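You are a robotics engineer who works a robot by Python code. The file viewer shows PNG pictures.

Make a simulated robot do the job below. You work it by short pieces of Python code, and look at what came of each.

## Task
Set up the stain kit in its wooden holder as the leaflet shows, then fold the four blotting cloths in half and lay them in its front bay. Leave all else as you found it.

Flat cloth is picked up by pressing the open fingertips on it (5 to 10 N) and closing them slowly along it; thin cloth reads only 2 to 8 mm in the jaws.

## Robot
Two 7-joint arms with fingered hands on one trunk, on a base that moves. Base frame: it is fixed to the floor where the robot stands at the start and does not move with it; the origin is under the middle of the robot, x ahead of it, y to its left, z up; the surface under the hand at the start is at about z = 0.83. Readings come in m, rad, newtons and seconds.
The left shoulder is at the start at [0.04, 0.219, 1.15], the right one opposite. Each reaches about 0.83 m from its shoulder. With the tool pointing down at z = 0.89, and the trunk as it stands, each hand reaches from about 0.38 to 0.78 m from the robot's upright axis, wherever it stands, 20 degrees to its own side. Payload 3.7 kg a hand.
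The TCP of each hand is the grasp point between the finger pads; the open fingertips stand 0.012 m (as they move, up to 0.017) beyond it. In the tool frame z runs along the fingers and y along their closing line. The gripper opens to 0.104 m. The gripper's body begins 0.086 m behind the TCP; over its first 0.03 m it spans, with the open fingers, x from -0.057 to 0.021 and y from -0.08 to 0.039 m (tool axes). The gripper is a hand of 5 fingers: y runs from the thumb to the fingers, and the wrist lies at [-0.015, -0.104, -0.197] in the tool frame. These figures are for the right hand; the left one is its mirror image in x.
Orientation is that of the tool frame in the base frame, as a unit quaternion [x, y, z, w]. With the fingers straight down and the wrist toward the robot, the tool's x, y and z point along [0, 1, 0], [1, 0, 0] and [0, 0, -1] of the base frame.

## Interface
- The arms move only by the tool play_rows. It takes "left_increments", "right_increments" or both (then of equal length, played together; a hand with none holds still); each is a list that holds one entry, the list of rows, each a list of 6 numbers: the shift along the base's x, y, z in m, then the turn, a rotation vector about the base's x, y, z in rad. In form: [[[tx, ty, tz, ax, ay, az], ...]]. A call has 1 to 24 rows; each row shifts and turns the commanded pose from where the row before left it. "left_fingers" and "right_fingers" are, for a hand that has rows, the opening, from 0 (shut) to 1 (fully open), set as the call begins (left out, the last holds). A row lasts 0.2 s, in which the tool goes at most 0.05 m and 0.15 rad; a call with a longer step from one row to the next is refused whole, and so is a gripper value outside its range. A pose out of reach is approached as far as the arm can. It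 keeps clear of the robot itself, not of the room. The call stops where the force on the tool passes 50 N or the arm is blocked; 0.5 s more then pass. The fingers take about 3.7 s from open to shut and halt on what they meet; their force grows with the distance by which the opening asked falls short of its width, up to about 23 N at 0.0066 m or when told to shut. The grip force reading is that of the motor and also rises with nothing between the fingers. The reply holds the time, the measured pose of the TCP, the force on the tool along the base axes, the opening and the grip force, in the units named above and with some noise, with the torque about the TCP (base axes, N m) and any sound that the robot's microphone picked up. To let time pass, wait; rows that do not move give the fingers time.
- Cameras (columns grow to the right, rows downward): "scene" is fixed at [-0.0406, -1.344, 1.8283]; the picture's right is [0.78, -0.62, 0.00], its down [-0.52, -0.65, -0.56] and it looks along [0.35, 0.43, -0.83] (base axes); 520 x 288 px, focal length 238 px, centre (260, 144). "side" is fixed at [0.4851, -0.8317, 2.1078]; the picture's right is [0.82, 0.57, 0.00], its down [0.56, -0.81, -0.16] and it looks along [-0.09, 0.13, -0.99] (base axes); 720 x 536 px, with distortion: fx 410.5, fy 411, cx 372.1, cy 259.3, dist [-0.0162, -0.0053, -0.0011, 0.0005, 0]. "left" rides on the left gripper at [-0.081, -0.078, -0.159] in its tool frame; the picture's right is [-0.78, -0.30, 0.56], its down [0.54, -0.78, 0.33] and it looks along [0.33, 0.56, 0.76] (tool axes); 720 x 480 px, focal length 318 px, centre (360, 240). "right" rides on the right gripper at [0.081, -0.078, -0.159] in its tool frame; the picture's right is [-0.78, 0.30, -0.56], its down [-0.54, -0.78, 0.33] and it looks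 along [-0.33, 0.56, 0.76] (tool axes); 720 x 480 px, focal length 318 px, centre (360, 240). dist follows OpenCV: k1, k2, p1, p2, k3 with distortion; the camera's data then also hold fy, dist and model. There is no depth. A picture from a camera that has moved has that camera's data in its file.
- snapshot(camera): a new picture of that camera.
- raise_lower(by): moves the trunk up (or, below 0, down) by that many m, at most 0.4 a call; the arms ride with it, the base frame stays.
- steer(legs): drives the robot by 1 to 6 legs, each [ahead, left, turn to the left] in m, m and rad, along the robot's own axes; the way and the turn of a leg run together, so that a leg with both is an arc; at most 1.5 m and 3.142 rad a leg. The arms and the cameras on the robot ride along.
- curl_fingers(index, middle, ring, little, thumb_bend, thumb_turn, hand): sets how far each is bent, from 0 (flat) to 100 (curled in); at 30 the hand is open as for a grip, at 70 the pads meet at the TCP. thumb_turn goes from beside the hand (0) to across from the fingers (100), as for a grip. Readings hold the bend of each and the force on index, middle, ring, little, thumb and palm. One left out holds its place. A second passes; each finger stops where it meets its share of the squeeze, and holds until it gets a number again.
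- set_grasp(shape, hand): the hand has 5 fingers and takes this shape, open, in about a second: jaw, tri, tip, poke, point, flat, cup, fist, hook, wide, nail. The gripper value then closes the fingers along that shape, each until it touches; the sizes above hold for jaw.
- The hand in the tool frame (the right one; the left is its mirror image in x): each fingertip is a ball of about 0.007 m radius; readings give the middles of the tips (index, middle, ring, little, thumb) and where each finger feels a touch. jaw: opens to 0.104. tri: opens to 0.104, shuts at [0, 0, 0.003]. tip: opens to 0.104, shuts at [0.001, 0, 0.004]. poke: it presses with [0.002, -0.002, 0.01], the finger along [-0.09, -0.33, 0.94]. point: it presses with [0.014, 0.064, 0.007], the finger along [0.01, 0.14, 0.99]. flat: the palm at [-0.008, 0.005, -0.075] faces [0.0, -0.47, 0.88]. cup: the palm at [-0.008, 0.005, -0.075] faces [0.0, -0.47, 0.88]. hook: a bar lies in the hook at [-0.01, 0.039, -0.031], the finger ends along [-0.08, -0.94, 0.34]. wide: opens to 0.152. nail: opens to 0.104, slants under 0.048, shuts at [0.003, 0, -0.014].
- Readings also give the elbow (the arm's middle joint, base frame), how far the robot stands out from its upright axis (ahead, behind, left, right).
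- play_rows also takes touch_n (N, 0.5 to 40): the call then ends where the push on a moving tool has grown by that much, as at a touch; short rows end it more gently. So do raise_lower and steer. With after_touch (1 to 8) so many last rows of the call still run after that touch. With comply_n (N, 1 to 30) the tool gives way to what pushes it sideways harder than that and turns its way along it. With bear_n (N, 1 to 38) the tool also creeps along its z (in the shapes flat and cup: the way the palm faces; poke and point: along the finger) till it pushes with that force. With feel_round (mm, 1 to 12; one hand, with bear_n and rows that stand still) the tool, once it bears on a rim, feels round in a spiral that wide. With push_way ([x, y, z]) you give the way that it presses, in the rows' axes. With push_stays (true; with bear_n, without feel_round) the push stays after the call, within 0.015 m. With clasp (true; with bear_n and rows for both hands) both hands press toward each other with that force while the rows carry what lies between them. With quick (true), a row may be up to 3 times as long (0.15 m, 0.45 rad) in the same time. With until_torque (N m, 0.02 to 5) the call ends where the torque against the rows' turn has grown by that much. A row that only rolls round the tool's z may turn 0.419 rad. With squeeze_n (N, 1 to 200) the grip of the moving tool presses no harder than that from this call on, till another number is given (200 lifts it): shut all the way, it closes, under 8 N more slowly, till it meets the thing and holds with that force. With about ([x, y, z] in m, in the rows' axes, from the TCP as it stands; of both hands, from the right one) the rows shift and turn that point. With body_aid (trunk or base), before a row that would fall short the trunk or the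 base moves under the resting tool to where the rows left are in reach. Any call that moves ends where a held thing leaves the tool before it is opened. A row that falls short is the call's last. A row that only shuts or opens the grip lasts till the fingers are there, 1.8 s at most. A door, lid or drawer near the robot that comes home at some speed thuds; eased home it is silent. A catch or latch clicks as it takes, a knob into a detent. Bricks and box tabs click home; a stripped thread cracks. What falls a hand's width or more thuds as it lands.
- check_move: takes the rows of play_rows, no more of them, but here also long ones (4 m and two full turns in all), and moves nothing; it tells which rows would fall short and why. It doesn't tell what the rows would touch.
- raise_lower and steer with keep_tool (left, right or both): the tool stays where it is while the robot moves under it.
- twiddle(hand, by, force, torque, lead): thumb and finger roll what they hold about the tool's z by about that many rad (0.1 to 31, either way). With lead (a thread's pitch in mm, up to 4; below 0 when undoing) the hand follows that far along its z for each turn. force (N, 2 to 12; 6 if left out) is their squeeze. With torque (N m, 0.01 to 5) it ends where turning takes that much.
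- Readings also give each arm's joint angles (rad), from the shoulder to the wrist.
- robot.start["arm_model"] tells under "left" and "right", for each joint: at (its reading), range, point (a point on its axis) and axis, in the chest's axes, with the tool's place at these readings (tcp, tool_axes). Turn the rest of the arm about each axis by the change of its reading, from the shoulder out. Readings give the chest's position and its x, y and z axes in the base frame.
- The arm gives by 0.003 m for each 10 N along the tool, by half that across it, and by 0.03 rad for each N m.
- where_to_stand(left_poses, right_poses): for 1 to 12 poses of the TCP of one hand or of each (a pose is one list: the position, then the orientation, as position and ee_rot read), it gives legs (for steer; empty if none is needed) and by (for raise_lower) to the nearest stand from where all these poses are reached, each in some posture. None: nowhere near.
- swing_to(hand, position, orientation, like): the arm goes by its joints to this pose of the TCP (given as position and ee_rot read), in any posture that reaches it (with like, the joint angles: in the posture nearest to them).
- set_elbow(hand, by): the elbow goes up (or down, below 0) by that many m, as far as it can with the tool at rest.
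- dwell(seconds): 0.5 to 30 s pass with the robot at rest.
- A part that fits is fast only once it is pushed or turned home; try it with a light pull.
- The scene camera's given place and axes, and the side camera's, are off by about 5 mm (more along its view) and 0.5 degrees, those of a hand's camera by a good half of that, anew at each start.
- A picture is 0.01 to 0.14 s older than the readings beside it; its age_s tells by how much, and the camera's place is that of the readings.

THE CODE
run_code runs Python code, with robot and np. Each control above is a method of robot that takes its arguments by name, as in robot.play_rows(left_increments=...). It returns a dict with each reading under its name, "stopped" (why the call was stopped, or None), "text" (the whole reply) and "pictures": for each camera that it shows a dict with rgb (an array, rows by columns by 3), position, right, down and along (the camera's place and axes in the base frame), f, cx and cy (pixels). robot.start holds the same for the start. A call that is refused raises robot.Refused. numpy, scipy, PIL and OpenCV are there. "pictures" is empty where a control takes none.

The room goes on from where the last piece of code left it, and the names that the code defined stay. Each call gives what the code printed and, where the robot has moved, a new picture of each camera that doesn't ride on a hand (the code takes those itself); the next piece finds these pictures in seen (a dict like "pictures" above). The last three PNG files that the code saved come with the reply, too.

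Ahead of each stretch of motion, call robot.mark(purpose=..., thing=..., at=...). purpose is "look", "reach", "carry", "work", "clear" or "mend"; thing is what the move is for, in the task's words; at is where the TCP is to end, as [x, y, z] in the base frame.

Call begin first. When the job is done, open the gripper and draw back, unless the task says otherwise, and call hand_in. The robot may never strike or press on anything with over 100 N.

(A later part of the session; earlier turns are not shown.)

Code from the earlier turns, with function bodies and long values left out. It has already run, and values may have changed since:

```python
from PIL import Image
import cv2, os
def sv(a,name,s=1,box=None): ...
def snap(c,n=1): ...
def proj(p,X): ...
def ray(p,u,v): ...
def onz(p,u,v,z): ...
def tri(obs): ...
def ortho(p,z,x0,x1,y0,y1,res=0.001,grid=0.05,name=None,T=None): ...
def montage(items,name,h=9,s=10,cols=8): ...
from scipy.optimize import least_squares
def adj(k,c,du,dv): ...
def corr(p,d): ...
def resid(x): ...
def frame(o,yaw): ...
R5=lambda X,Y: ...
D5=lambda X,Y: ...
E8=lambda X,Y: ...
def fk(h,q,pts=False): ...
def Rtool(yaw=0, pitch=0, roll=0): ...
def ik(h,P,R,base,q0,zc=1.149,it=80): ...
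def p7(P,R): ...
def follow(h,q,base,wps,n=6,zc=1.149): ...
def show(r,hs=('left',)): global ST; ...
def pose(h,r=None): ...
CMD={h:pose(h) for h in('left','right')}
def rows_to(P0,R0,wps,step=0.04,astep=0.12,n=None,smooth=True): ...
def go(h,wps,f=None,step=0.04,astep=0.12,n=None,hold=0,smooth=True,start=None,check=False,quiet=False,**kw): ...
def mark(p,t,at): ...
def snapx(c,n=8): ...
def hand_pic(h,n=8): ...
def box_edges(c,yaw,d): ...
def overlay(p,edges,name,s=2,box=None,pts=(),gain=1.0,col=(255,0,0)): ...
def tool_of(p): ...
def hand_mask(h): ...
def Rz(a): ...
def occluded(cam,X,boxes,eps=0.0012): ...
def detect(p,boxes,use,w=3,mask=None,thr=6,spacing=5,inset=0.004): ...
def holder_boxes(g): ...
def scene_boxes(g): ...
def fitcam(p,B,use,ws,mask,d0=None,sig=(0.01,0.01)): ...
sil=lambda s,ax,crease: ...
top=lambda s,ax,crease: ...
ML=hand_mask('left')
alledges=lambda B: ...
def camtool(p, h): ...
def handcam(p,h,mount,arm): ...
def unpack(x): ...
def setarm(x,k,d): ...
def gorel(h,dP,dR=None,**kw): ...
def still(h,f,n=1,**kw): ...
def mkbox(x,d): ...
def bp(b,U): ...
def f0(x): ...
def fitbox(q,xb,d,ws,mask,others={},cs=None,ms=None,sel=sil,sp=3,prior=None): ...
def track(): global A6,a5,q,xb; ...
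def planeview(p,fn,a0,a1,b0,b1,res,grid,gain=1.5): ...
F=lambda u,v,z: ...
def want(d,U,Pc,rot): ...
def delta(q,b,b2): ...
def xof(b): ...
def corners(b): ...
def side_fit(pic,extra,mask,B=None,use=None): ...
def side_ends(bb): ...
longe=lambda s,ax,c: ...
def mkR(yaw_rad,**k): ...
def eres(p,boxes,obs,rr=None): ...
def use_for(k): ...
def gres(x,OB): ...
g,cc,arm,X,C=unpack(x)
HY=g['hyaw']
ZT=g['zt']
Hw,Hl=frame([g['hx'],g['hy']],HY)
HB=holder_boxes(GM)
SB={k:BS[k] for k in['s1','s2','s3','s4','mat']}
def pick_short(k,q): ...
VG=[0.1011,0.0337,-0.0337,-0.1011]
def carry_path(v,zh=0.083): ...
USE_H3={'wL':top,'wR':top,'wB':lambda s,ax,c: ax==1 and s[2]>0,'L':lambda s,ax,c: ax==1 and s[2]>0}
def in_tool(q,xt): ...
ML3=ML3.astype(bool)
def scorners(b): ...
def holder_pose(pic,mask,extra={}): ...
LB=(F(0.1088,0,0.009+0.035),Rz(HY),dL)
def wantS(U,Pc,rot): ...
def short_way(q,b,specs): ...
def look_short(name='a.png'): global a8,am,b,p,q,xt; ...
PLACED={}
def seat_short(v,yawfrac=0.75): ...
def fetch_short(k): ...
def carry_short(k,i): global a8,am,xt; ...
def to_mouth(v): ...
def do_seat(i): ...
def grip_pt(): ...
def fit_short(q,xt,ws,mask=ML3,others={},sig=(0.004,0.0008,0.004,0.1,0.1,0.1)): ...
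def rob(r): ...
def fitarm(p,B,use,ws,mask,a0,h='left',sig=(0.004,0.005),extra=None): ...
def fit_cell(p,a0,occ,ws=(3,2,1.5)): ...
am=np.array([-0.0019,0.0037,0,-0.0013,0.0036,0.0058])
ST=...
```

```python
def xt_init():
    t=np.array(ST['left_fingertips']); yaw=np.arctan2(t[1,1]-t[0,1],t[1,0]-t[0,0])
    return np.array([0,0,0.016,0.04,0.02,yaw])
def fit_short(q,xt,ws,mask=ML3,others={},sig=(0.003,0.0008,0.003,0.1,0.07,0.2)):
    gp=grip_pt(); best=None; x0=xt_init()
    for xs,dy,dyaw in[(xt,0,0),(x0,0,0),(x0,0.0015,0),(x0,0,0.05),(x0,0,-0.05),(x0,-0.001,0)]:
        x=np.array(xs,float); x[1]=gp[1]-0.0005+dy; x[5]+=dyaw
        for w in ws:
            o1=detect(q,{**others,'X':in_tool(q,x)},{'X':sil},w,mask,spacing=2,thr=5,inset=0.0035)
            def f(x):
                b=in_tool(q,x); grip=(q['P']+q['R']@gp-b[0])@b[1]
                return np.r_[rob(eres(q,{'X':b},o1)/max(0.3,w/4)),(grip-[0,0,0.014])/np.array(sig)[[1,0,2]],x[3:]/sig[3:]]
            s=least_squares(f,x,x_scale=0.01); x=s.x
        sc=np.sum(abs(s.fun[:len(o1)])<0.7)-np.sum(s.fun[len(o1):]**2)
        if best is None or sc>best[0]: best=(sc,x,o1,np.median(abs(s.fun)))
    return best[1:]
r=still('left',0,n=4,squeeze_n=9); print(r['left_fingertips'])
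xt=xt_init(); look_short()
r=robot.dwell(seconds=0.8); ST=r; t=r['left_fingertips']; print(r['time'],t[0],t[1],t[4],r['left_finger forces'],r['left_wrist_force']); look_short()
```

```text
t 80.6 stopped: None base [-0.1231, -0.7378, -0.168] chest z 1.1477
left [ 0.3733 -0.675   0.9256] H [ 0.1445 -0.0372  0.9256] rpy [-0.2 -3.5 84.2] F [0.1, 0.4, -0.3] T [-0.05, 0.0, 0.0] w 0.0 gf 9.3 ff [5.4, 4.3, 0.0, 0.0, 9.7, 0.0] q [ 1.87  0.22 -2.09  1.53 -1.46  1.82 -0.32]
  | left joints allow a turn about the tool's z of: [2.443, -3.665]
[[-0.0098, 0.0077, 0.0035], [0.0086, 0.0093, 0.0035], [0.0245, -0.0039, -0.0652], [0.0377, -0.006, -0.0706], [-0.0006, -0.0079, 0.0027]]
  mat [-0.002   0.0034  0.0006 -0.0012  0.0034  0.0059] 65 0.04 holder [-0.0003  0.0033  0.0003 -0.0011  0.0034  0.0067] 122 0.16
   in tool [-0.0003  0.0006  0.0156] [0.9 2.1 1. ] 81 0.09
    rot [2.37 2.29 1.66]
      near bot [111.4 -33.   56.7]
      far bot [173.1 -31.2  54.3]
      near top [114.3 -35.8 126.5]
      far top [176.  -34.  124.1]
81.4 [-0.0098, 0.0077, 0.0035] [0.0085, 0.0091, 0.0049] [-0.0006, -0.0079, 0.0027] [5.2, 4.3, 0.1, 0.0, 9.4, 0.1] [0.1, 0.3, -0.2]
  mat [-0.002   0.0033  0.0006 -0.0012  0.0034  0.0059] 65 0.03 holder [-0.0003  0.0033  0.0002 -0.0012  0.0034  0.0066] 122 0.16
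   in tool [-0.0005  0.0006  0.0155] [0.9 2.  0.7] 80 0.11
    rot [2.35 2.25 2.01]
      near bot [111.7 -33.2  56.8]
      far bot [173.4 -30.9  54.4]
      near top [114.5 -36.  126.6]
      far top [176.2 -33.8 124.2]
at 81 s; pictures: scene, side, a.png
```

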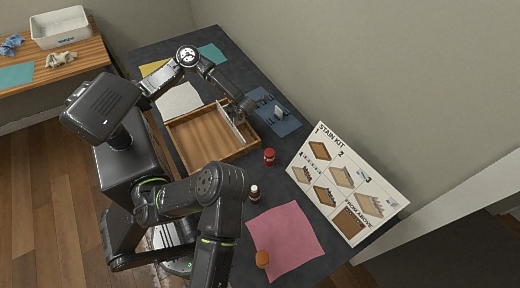

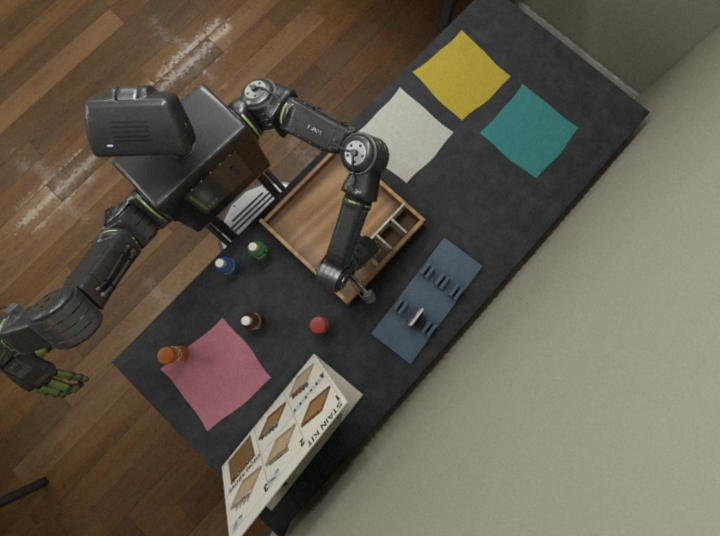

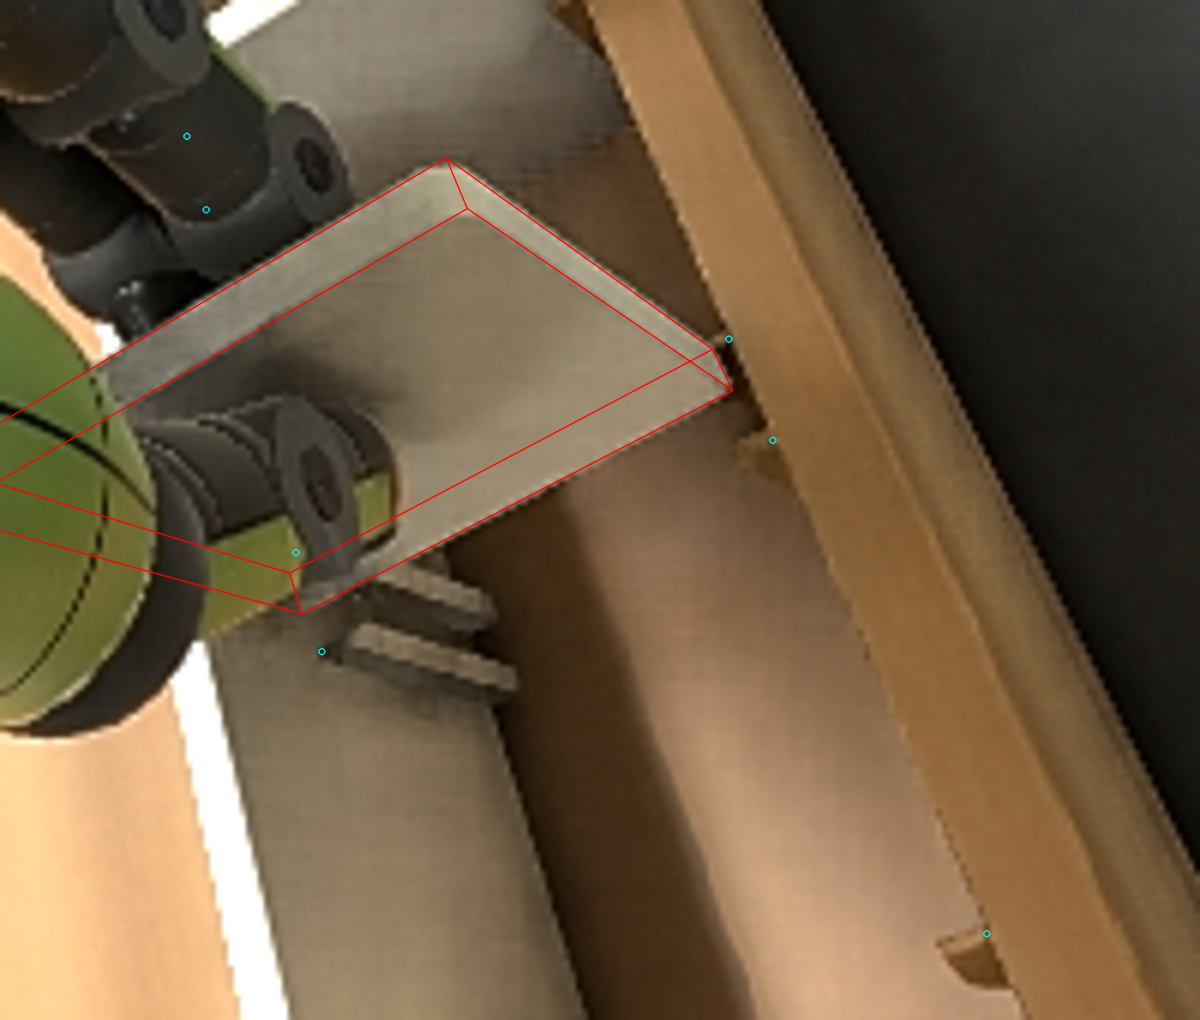

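```python
do_seat(2)
```

```text
t 84.5 stopped: None base [-0.1231, -0.7378, -0.168] chest z 1.148
left [ 0.3721 -0.6745  0.8769] H [ 0.1433 -0.0369  0.8769] rpy [-2.4 -1.3 83. ] F [-1.1, -0.4, 8.2] T [0.07, -0.05, -0.01] w 0.0 gf 8.9 ff [6.0, 5.2, 0.0, 0.1, 11.1, 0.1] q [ 1.79  0.23 -2.12  1.57 -1.56  1.71 -0.26]
  | left joints allow a turn about the tool's z of: [2.269, -3.665]
   foot about 7.031671741287382
at 85 s; pictures: scene, side, b.png
```

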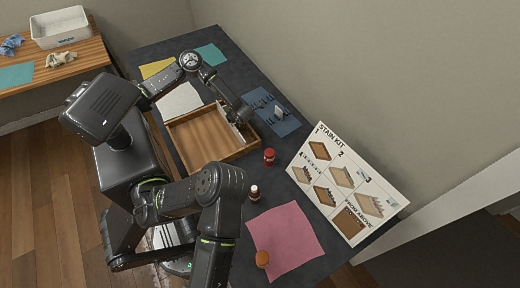

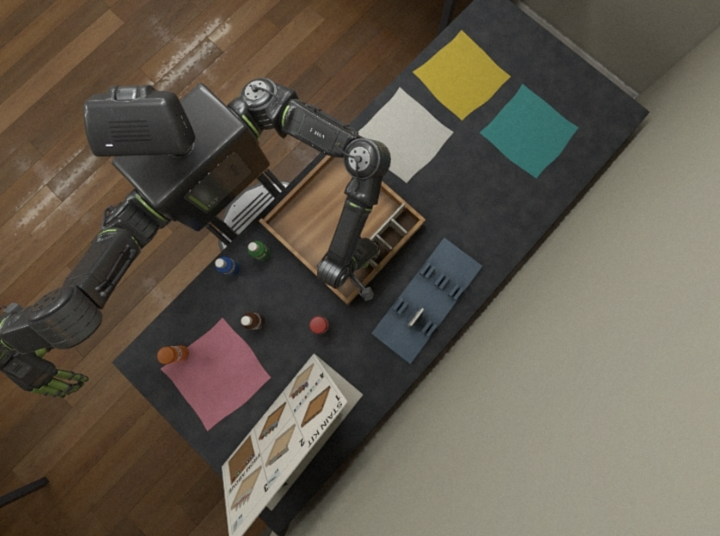

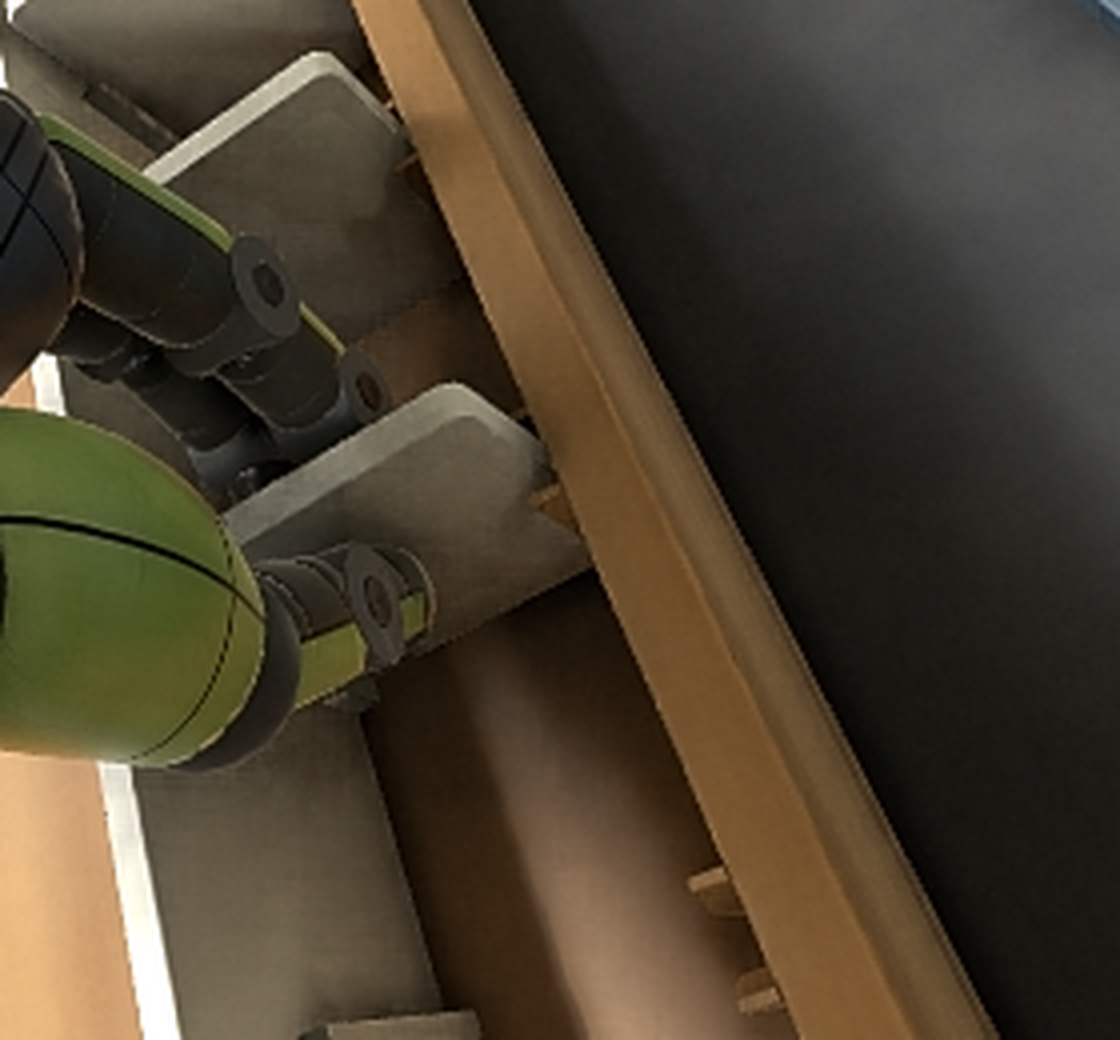

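```python
pp_,rel=fetch_short('s4')
assert abs(rel[0])<0.0035 and abs(rel[1])<0.0035
r=still('left',0,squeeze_n=10); print(r['left_fingertips'])
carry_short('s4',3)
am=am+[0.001,0.0006,0.0003,0,0,0]
look_short()
```

```text
t 85.6 stopped: None base [-0.1231, -0.7378, -0.168] chest z 1.1478
left [ 0.3718 -0.6743  0.8784] H [ 0.143  -0.0367  0.8784] rpy [-2.2 -1.2 82.9] F [-0.2, -0.4, 0.0] T [0.05, -0.03, -0.02] w 0.0255 gf 0.0 ff [0.0, 0.0, 0.0, 0.0, 0.0, 0.0] q [ 1.79  0.24 -2.12  1.57 -1.55  1.72 -0.26]
  | left joints allow a turn about the tool's z of: [2.269, -3.665]
   err [-0.0005 -0.0006 -0.0004] [ 0.0014 -0.0035  0.0019]
t 89.2 stopped: None base [-0.1231, -0.7378, -0.168] chest z 1.1488
left [ 0.5888 -0.7345  0.8771] H [ 0.3662 -0.0661  0.8771] rpy [ 0.1  0.1 -2.7] F [-0.2, -0.1, 0.0] T [0.0, -0.03, 0.01] w 0.027 gf 0.1 ff [0.1, 0.0, 0.0, 0.0, 0.0, 0.1] q [ 1.63  0.24 -2.03  0.92 -1.82  0.84 -2.1 ]
  | left joints allow a turn about the tool's z of: [0.524, -0.698]
   err [ 0.0001 -0.0016 -0.0011] [0.0014 0.0014 0.0023]
  arm [-0.0017  0.002  -0.0001 -0.0017  0.0009  0.0054] 76 0.06 rel [0.0006 0.0004 0.0166]
t 90.9 stopped: None base [-0.1231, -0.7378, -0.168] chest z 1.1488
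left [ 0.5888 -0.7343  0.8771] H [ 0.3662 -0.0659  0.8771] rpy [ 0.1  0.1 -2.7] F [-0.4, 0.0, 0.4] T [-0.01, -0.03, 0.01] w 0.0 gf 9.7 ff [4.9, 5.8, 0.0, 0.0, 10.7, 0.1] q [ 1.63  0.24 -2.03  0.92 -1.82  0.84 -2.1 ]
  | left joints allow a turn about the tool's z of: [0.524, -0.698]
[[-0.008, 0.0089, 0.0045], [0.0071, 0.0087, 0.0044], [0.0241, -0.0069, -0.0597], [0.0365, -0.0082, -0.0665], [0.0001, -0.0077, 0.0033]]
t 94.2 stopped: None base [-0.1231, -0.7378, -0.168] chest z 1.1484
left [ 0.3712 -0.7409  0.9373] H [ 0.1516 -0.1028  0.9373] rpy [-0.  -1.4 81.9] F [0.2, -0.1, -0.5] T [0.03, 0.02, 0.01] w 0.0004 gf 10.1 ff [4.9, 5.6, 0.0, 0.1, 10.4, 0.0] q [ 1.85  0.06 -2.03  1.38 -1.42  1.84 -0.36]
  | left joints allow a turn about the tool's z of: [2.443, -3.665]
   err [-0.0004 -0.0006 -0.0004] [ 0.004  -0.0009 -0.0025]
[[-0.0091, 0.0083, 0.0038], [0.0081, 0.0084, 0.0042], [0.0254, -0.0044, -0.0651], [0.0373, -0.0052, -0.0696], [-0.0004, -0.0078, 0.0027]]
  mat [-0.0007  0.0042  0.0008 -0.0008  0.0033  0.0054] 71 0.06 holder [ 0.0008  0.0033  0.0007 -0.0008  0.0033  0.006 ] 180 0.18
   in tool [-0.0008  0.0001  0.0151] [ 3.3 -0.5  0.1] 67 0.1
    rot [-1.94 -0.26  0.15]
      near bot [ 121.6 -101.1   68.2]
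      far bot [ 183.4 -100.9   68.5]
      near top [121.3 -98.7 138. ]
      far top [183.1 -98.6 138.3]
at 94 s; pictures: scene, side, a.png
```

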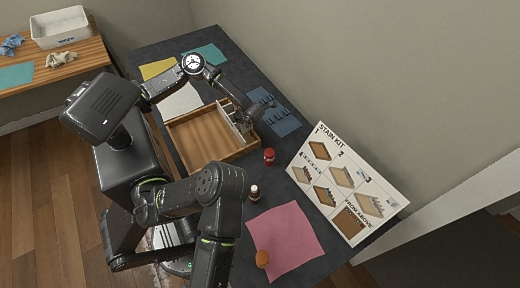

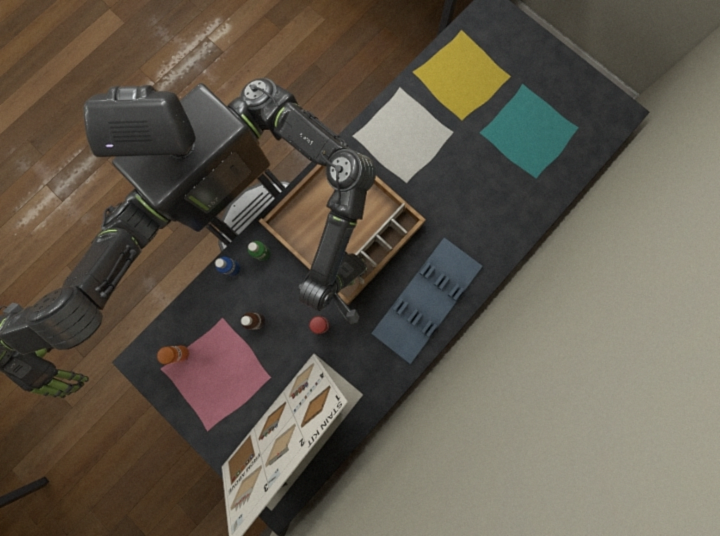

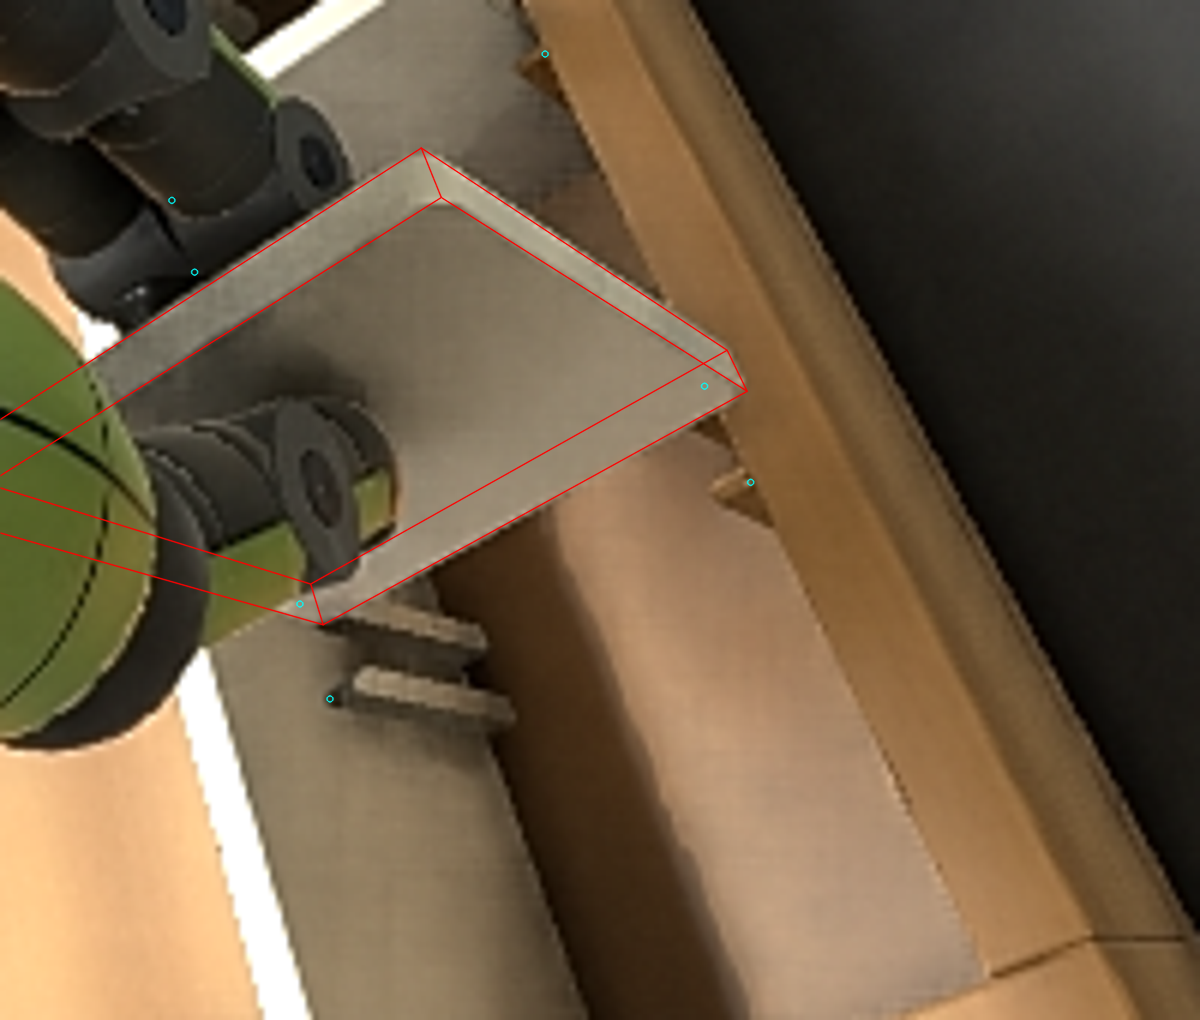

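```python
if to_mouth(VG[3]-0.0001): do_seat(3)
```

```text
t 95.4 stopped: None base [-0.1231, -0.7378, -0.168] chest z 1.1484
left [ 0.3625 -0.7419  0.9254] H [ 0.1432 -0.105   0.9254] rpy [ 1.  -2.9 81.8] F [0.0, 0.2, 0.0] T [-0.05, 0.02, 0.0] w 0.0004 gf 10.1 ff [4.9, 5.4, 0.1, 0.0, 10.5, 0.0] q [ 1.83  0.04 -2.04  1.37 -1.42  1.85 -0.34]
  | left joints allow a turn about the tool's z of: [2.443, -3.665]
   err [-0.0009 -0.0009 -0.001 ] [-0.0036 -0.0039 -0.0001]
  mat [-0.0007  0.0044  0.0011 -0.0007  0.0032  0.0052] 57 0.04 holder [ 0.001   0.0036  0.0009 -0.0007  0.0032  0.0058] 179 0.16
   in tool [-0.0009  0.0001  0.015 ] [ 3.3 -0.6  0.2] 73 0.13
    rot [-0.51  0.76  0.03]
      near bot [ 112.6 -102.2   57.1]
      far bot [ 174.4 -102.2   56.3]
      near top [ 113.5 -101.6  127. ]
      far top [ 175.3 -101.6  126.2]
t 98.7 stopped: stopped in row 13 (left hand): the force on the tool changed by as much as was asked; the commanded pose now lies on the row's line, as far along as the tool got base [-0.1231, -0.7378, -0.168] chest z 1.1483
left [ 0.3628 -0.7413  0.878 ] H [ 0.1434 -0.1043  0.878 ] rpy [ 0.2 -3.9 81.8] F [-0.8, 0.0, 2.2] T [-0.04, -0.02, -0.02] w 0.0004 gf 10.0 ff [4.9, 5.7, 0.0, 0.1, 10.8, 0.0] q [ 1.74  0.01 -2.09  1.35 -1.48  1.8  -0.3 ]
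  | left joints allow a turn about the tool's z of: [2.443, -3.491] | stopped in row 13 (left hand): the force on the tool changed by as much as was asked; the commanded pose now lies on the row's line, as far along as the tool got
   foot about 9.316600718421665
at 99 s; pictures: scene, side, a.png, b.png
```

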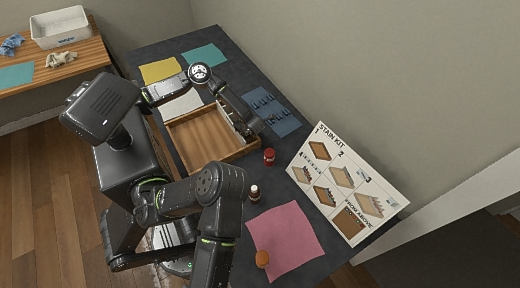

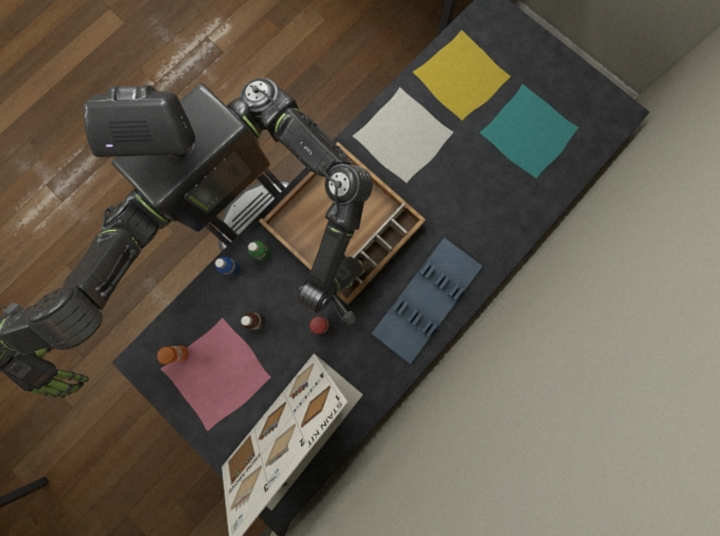

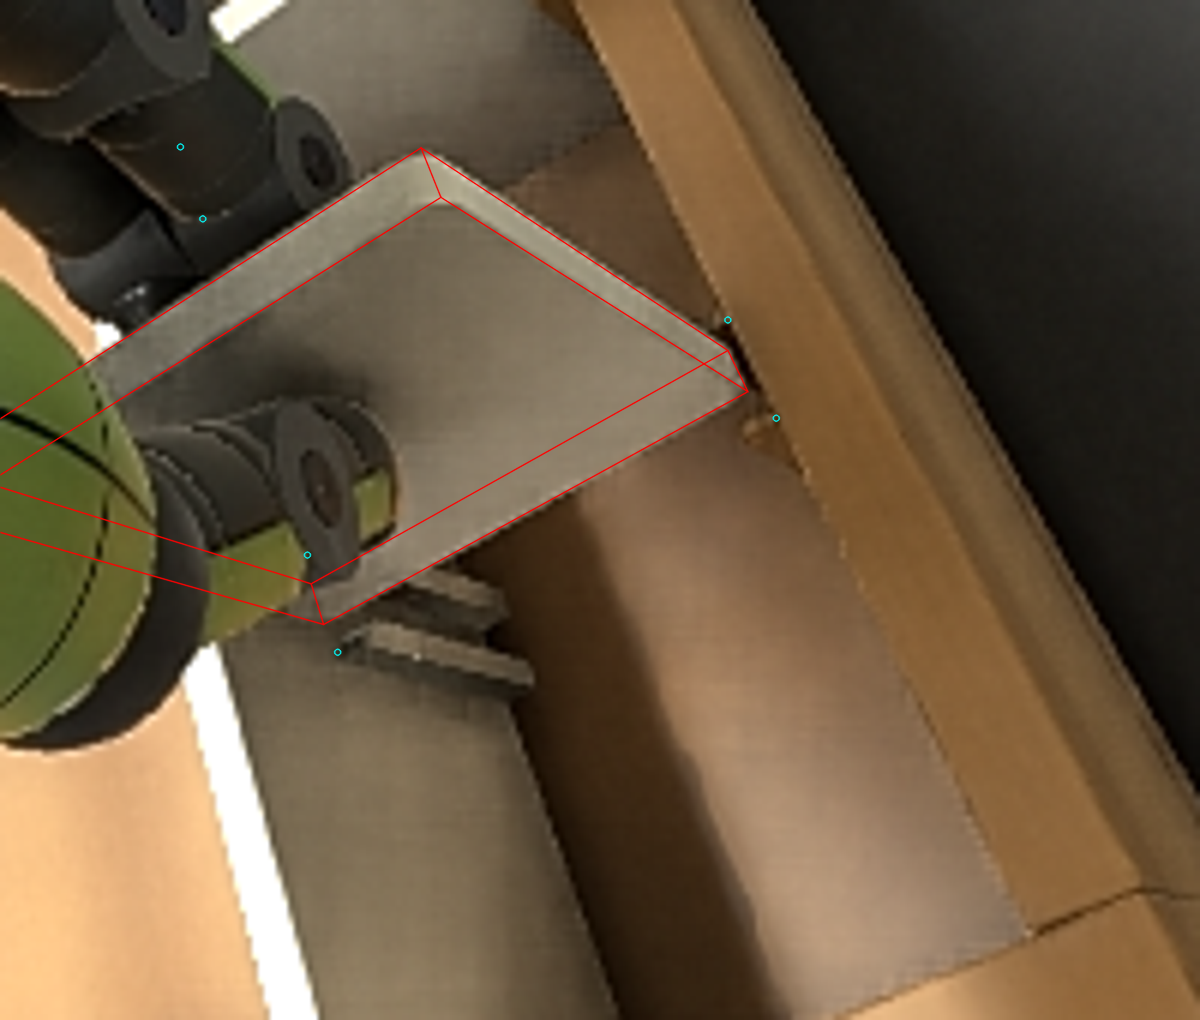

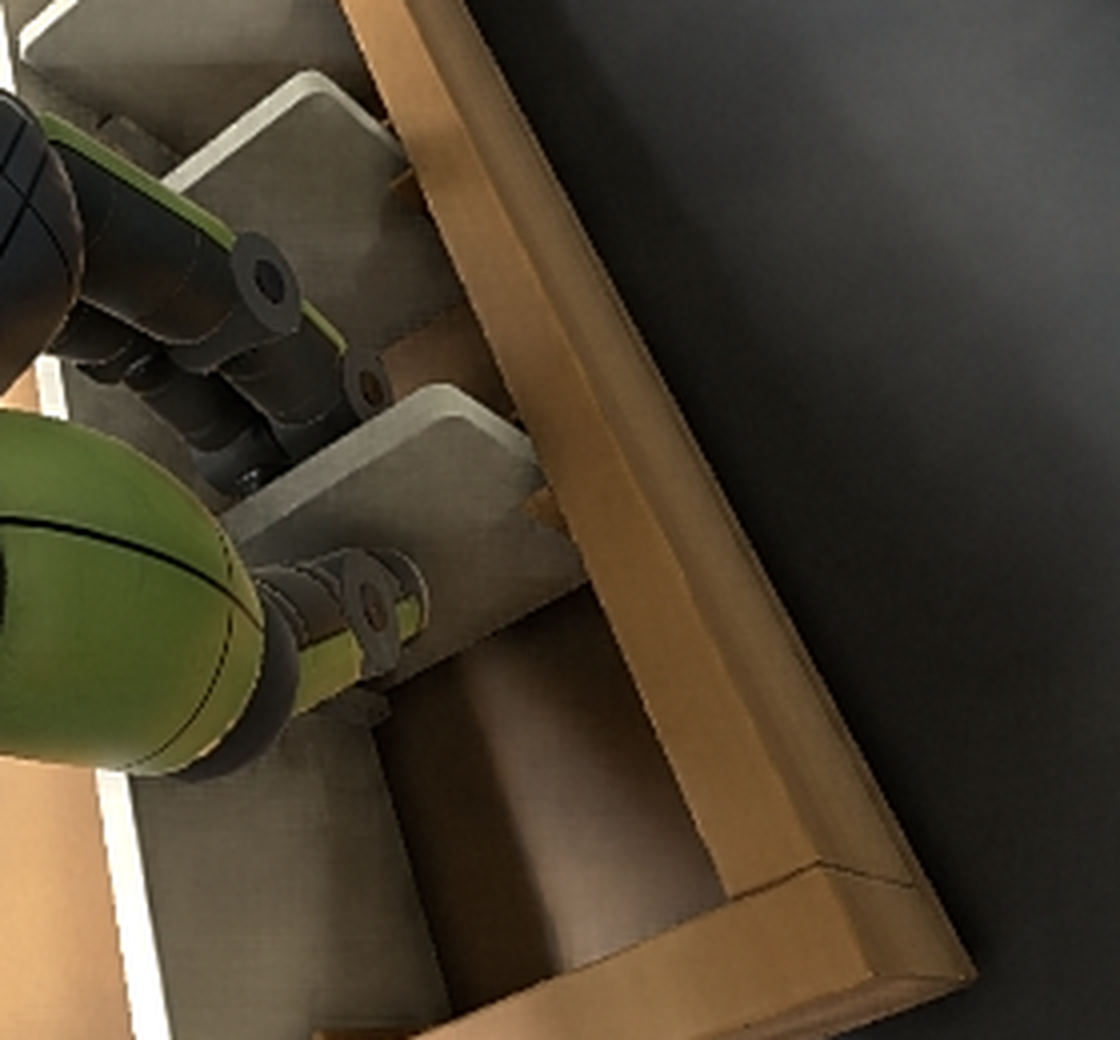

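```python
Q6=C['left6']
def circ(c,r,n=24):
    a=np.linspace(0,2*np.pi,n+1); P_=np.array(c)+np.c_[r*np.cos(a),r*np.sin(a),0*a]
    return [(P_[i],P_[i+1]) for i in range(n)]
def overlay(p,edges,name,s=2,box=None,pts=(),gain=1.0,col=(255,0,0)):
    H_,W_=p['rgb'].shape[:2]; box=box or(0,0,W_,H_)
    im=Image.fromarray(np.clip(p['rgb']*gain,0,255).astype(np.uint8)).crop(box); im=np.array(im.resize((int(im.width*s),int(im.height*s)),Image.BICUBIC))
    f=lambda X:tuple(int(v) for v in np.round(np.clip((proj(p,X)-box[:2])*s-0.5,-2e4,2e4)*16))
    for a,b in edges:
        n=8 if np.linalg.norm(b-a)>0.03 else 1
        for t in np.arange(n)/n:
            A_,B_=a+(b-a)*t,a+(b-a)*(t+1/n)
            if min((A_-p['position'])@p['along'],(B_-p['position'])@p['along'])>0.03: cv2.line(im,f(A_),f(B_),col,1,cv2.LINE_AA,4)
    for X in pts:
        if len(X)==3: cv2.circle(im,f(X),3*16,(0,255,255),1,cv2.LINE_AA,4)
        else: cv2.circle(im,tuple(int(v) for v in np.round(((np.array(X)-box[:2])*s-0.5)*16)),24,(0,255,0),-1,cv2.LINE_AA,4)
    if name: Image.fromarray(im).save(name)
    return im
E8=lambda X_,Y_:(C['scene0'],160+X_/8,70+Y_/8)
BT={}
for nm,obs in {'green':[(C['side0'],252.9,246.2),E8(370,828)],'blue':[(C['side0'],220,263),E8(383,1020)],'brown':[(C['side0'],246.3,321.2),E8(754,942)],'red':[(C['side0'],318,325),E8(876,660),(C['left1'],150+830/3,200+305/3)],'orange':[(C['side0'],166,355),(C['scene0'],50+850/4,1029/4),(C['right1'],209.5,191)]}.items():
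    Xc,e=tri(obs); BT[nm]=Xc; print(nm,Xc,Hl(Xc)-[0,0,ZT],e)
def bmodel():
    E=[]
    for k,Xc in BT.items():
        E+=circ(Xc,0.0245 if k in('red','orange') else 0.0135)+circ([Xc[0],Xc[1],ZT],0.0245)
    return E
def tile(c,k,half,s):
    uv=proj(C[c],BT[k]-[0,0,0.04]); u,v=int(uv[0]),int(uv[1]); return overlay(C[c],bmodel(),None,s,(u-half,v-half,u+half,v+half),col=(0,255,255),gain=1.3)
Image.fromarray(np.vstack([np.hstack([tile(c,k,16,9) for k in BT]) for c in('side0','scene0')])).save('a.png')
Image.fromarray(np.vstack([np.hstack([tile('left1','red',60,4),tile('left1','brown',60,4),tile('left6','red',60,4)]),np.hstack([tile('right1','orange',60,4),tile('right1','brown',60,4),tile('right0','green',60,4)])])).save('b.png')
```

```text
green [ 0.0803 -0.8399  0.9364] [-0.1227 -0.2413  0.1167] [array([0.1, 0.4]), array([-0.3, -0. ])]
blue [ 0.0302 -0.9331  0.933 ] [-0.1593 -0.3405  0.1133] [array([0. , 0.1]), array([-0.1, -0. ])]
brown [ 0.1952 -1.0195  0.9418] [ 0.0162 -0.4032  0.1221] [array([-0. , -0.2]), array([0.1, 0. ])]
red [ 0.3639 -0.9165  0.9106] [ 0.1689 -0.2776  0.0909] [array([-0.1,  0.3]), array([0.1, 0. ]), array([-0.7,  1.3])]
orange [ 0.0613 -1.2304  0.9186] [-0.087  -0.6306  0.0989] [array([0. , 0.4]), array([-0.5, -0.4]), array([1. , 0.7])]
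at 99 s; pictures: a.png, b.png
```

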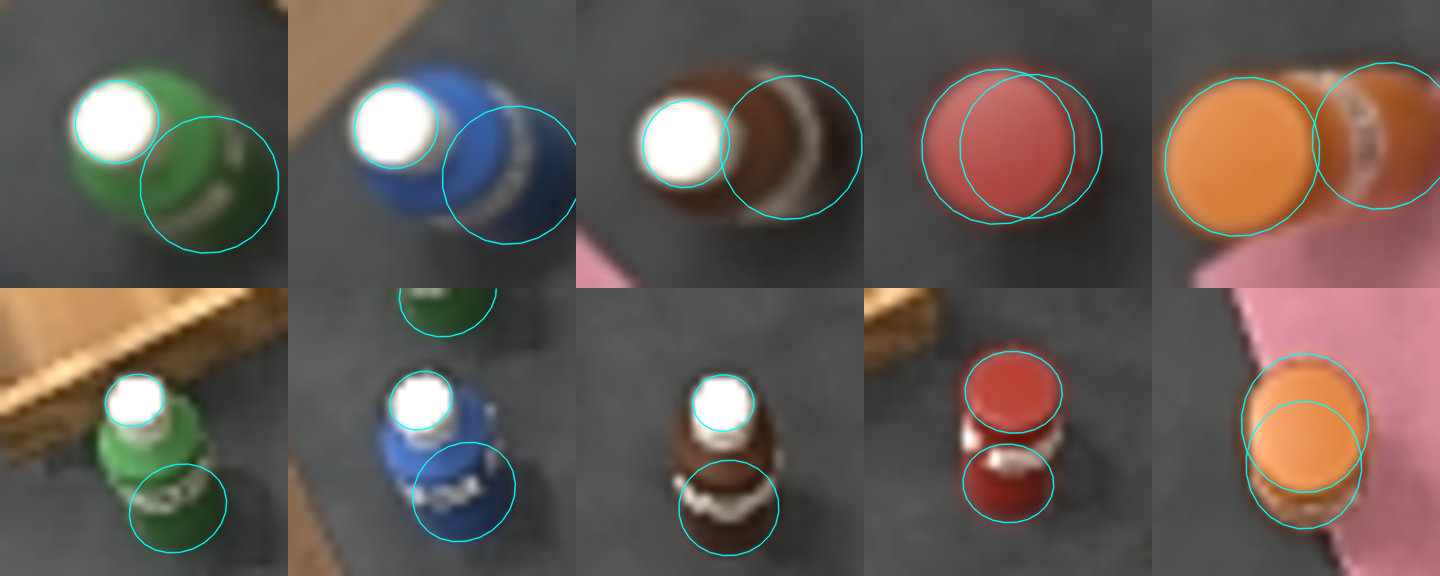

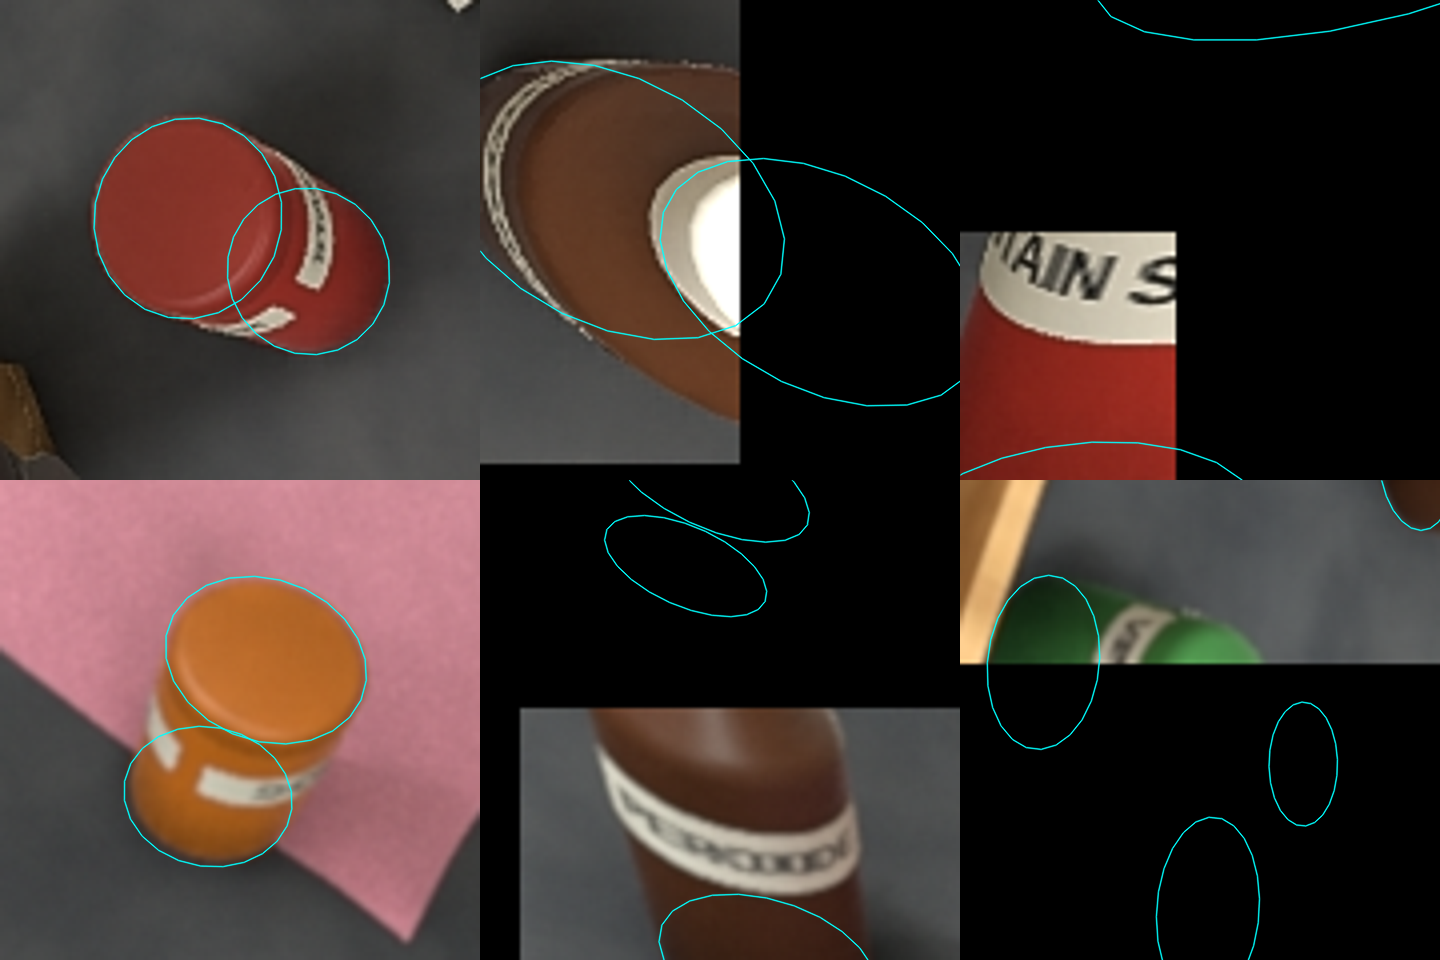

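```python
CELL={'blue':0.135,'brown':0.0674,'orange':0.0,'green':-0.0674,'red':-0.135}
Y0=np.degrees(HY)
qn=np.array([1.55,0.6,-1.8,1.6,-2.0,1.1,-1.9])
def best_yaw(h,P_,base,yaws,q0=qn,zc=1.149,**k):
    o=[]
    for y in yaws:
        q_,e,m,el=ik(h,P_,Rtool(Y0+y,**k),base,q0,zc,it=50); o.append((y,round(m,2) if e<0.001 else -round(e,3)))
    return o
for uv,hd in[((-0.52,-0.36),0),((-0.54,-0.42),0),((-0.50,-0.42),0),((-0.56,-0.30),-15),((-0.50,-0.48),0)]:
    bb=Hw([*uv,0]); base=(bb[0],bb[1],HY+np.radians(hd)); print(uv,hd)
    for k in['green','orange','brown','blue']:
        print('  ',k,'pick',[(y,float(m)) for y,m in best_yaw('left',BT[k]-[0,0,0.008],base,[-40,-20,0,20])],'cell',[(y,float(m)) for y,m in best_yaw('left',F(0.1433,CELL[k],0.12),base,[0,20,40])])
```

```text
(-0.52, -0.36) 0
   green pick [(-40, 0.23), (-20, 0.16), (0, 0.15), (20, 0.21)] cell [(0, 0.44), (20, 0.8), (40, 0.73)]
   orange pick [(-40, 0.06), (-20, -0.033), (0, -0.1), (20, -0.168)] cell [(0, 0.22), (20, 0.74), (40, 0.78)]
   brown pick [(-40, 0.55), (-20, 0.65), (0, 0.55), (20, 0.42)] cell [(0, -0.003), (20, 0.53), (40, 0.8)]
   blue pick [(-40, 0.2), (-20, 0.18), (0, 0.22), (20, 0.32)] cell [(0, -0.016), (20, 0.25), (40, 0.73)]
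(-0.54, -0.42) 0
   green pick [(-40, 0.31), (-20, 0.22), (0, 0.18), (20, 0.2)] cell [(0, 0.16), (20, 0.69), (40, 0.78)]
   orange pick [(-40, 0.25), (-20, 0.16), (0, 0.04), (20, -0.057)] cell [(0, -0.005), (20, 0.47), (40, 0.8)]
   brown pick [(-40, 0.38), (-20, 0.8), (0, 0.71), (20, 0.59)] cell [(0, -0.023), (20, 0.17), (40, 0.58)]
   blue pick [(-40, 0.19), (-20, 0.14), (0, 0.16), (20, 0.23)] cell [(0, -0.061), (20, -0.017), (40, -0.012)]
(-0.5, -0.42) 0
   green pick [(-40, 0.16), (-20, 0.07), (0, 0.03), (20, 0.06)] cell [(0, 0.32), (20, 0.82), (40, 0.76)]
   orange pick [(-40, 0.25), (-20, 0.15), (0, 0.03), (20, -0.051)] cell [(0, 0.07), (20, 0.62), (40, 0.8)]
   brown pick [(-40, 0.54), (-20, 0.73), (0, 0.71), (20, 0.54)] cell [(0, -0.01), (20, 0.37), (40, 0.82)]
   blue pick [(-40, 0.05), (-20, -0.004), (0, 0.03), (20, 0.11)] cell [(0, -0.028), (20, 0.03), (40, 0.57)]
(-0.56, -0.3) -15
   green pick [(-40, 0.2), (-20, 0.15), (0, 0.16), (20, 0.24)] cell [(0, 0.61), (20, 0.78), (40, 0.64)]
   orange pick [(-40, 0.17), (-20, 0.06), (0, -0.068), (20, -0.193)] cell [(0, 0.42), (20, 0.81), (40, 0.71)]
   brown pick [(-40, 0.64), (-20, 0.78), (0, 0.69), (20, 0.52)] cell [(0, 0.19), (20, 0.71), (40, 0.77)]
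   blue pick [(-40, 0.23), (-20, 0.23), (0, 0.29), (20, 0.37)] cell [(0, -0.004), (20, 0.49), (40, 0.81)]
(-0.5, -0.48) 0
   green pick [(-40, 0.11), (-20, 0.1), (0, 0.04), (20, 0.03)] cell [(0, 0.1), (20, 0.65), (40, 0.79)]
   orange pick [(-40, 0.44), (-20, 0.34), (0, 0.21), (20, 0.09)] cell [(0, -0.009), (20, 0.4), (40, 0.81)]
   brown pick [(-40, 0.4), (-20, 0.65), (0, 0.65), (20, 0.55)] cell [(0, -0.027), (20, 0.08), (40, 0.61)]
   blue pick [(-40, 0.02), (-20, -0.028), (0, -0.029), (20, -0.008)] cell [(0, -0.077), (20, -0.018), (40, -0.005)]
at 99 s; pictures: none, as the robot has not moved
```

```python
P0,R0=CMD['left']
mark('clear','short divider',P0+[0,0,0.05])
r=go('left',[(P0+[0,0,0.004],R0)],f=0.27,n=2,hold=1)
T=BT['red']+[0.002,-0.002,-0.006]
mark('reach','red jar',T)
r=go('left',[(np.r_[P0[:2],0.925],R0)],step=0.03)
P0,R0=CMD['left']
r=go('left',[(np.r_[P0[:2]+0.15*(T-P0)[:2],0.95],Rtool(Y0+77)),(np.r_[T[:2],0.945],Rtool(Y0+12))],f=0.72,astep=0.13)
p=hand_pic('left',5)
DB={**HB,'L':LB,**PLACED}
USE_D={**USE_H3,**{k:(lambda s,ax,c: ax==1 and s[2]>0) for k in PLACED}}
a9,q,ob,e=fitarm(p,{**DB,**SB},{**USE_D,'mat':top},[5,3,2,1.5],ML,[-0.002,0.002,0,-0.001,0.003,0.003],sig=(0.003,0.002)); print(a9,len(ob),np.median(abs(e)))
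print('rel',q['R'].T@(BT['red']-q['P']))
overlay(q,bmodel()+alledges(DB),'a.png',2,None,pts=[o[3] for o in ob],col=(0,255,255))
```

```text
t 99.7 stopped: None base [-0.1231, -0.7378, -0.168] chest z 1.1484
left [ 0.3637 -0.7412  0.8813] H [ 0.1443 -0.1041  0.8813] rpy [ 0.2 -3.9 81.8] F [-0.1, -0.1, -0.2] T [0.01, -0.01, -0.01] w 0.0237 gf 0.0 ff [0.0, 0.0, 0.0, 0.0, 0.1, 0.1] q [ 1.74  0.01 -2.09  1.35 -1.48  1.8  -0.3 ]
  | left joints allow a turn about the tool's z of: [2.443, -3.491]
   err [ 0.0009  0.0001 -0.0007] [0. 0. 0.]
t 100.7 stopped: None base [-0.1231, -0.7378, -0.168] chest z 1.1484
left [ 0.3631 -0.7417  0.9244] H [ 0.1437 -0.1047  0.9244] rpy [ 0.  -3.8 81.9] F [-0.2, -0.1, -0.1] T [0.01, -0.03, -0.02] w 0.0263 gf 0.1 ff [0.0, 0.0, 0.0, 0.0, 0.0, 0.1] q [ 1.82  0.04 -2.04  1.38 -1.44  1.86 -0.32]
  | left joints allow a turn about the tool's z of: [2.443, -3.665]
   err [ 0.0003 -0.0004 -0.0006] [-0.0021 -0.0019 -0.0001]
t 104.1 stopped: None base [-0.1231, -0.7378, -0.168] chest z 1.1486
left [ 0.3666 -0.9177  0.9445] H [ 0.1717 -0.2785  0.9445] rpy [0.1 0.2 4.2] F [-0.2, 0.4, 0.3] T [-0.05, -0.01, -0.03] w 0.077 gf 0.0 ff [0.0, 0.0, 0.0, 0.0, 0.0, 0.0] q [ 1.66 -0.04 -1.69  1.44 -2.1   1.56 -1.39]
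  | left joints allow a turn about the tool's z of: [1.222, -0.873]
   err [ 0.0007  0.0008 -0.0005] [0.0013 0.0043 0.0038]
[-0.0037 -0.0001  0.0032 -0.0008 -0.0011  0.006 ] 41 0.16366120787746166
rel [0.0014 0.0017 0.0372]
at 104 s; pictures: scene, side, a.png
```

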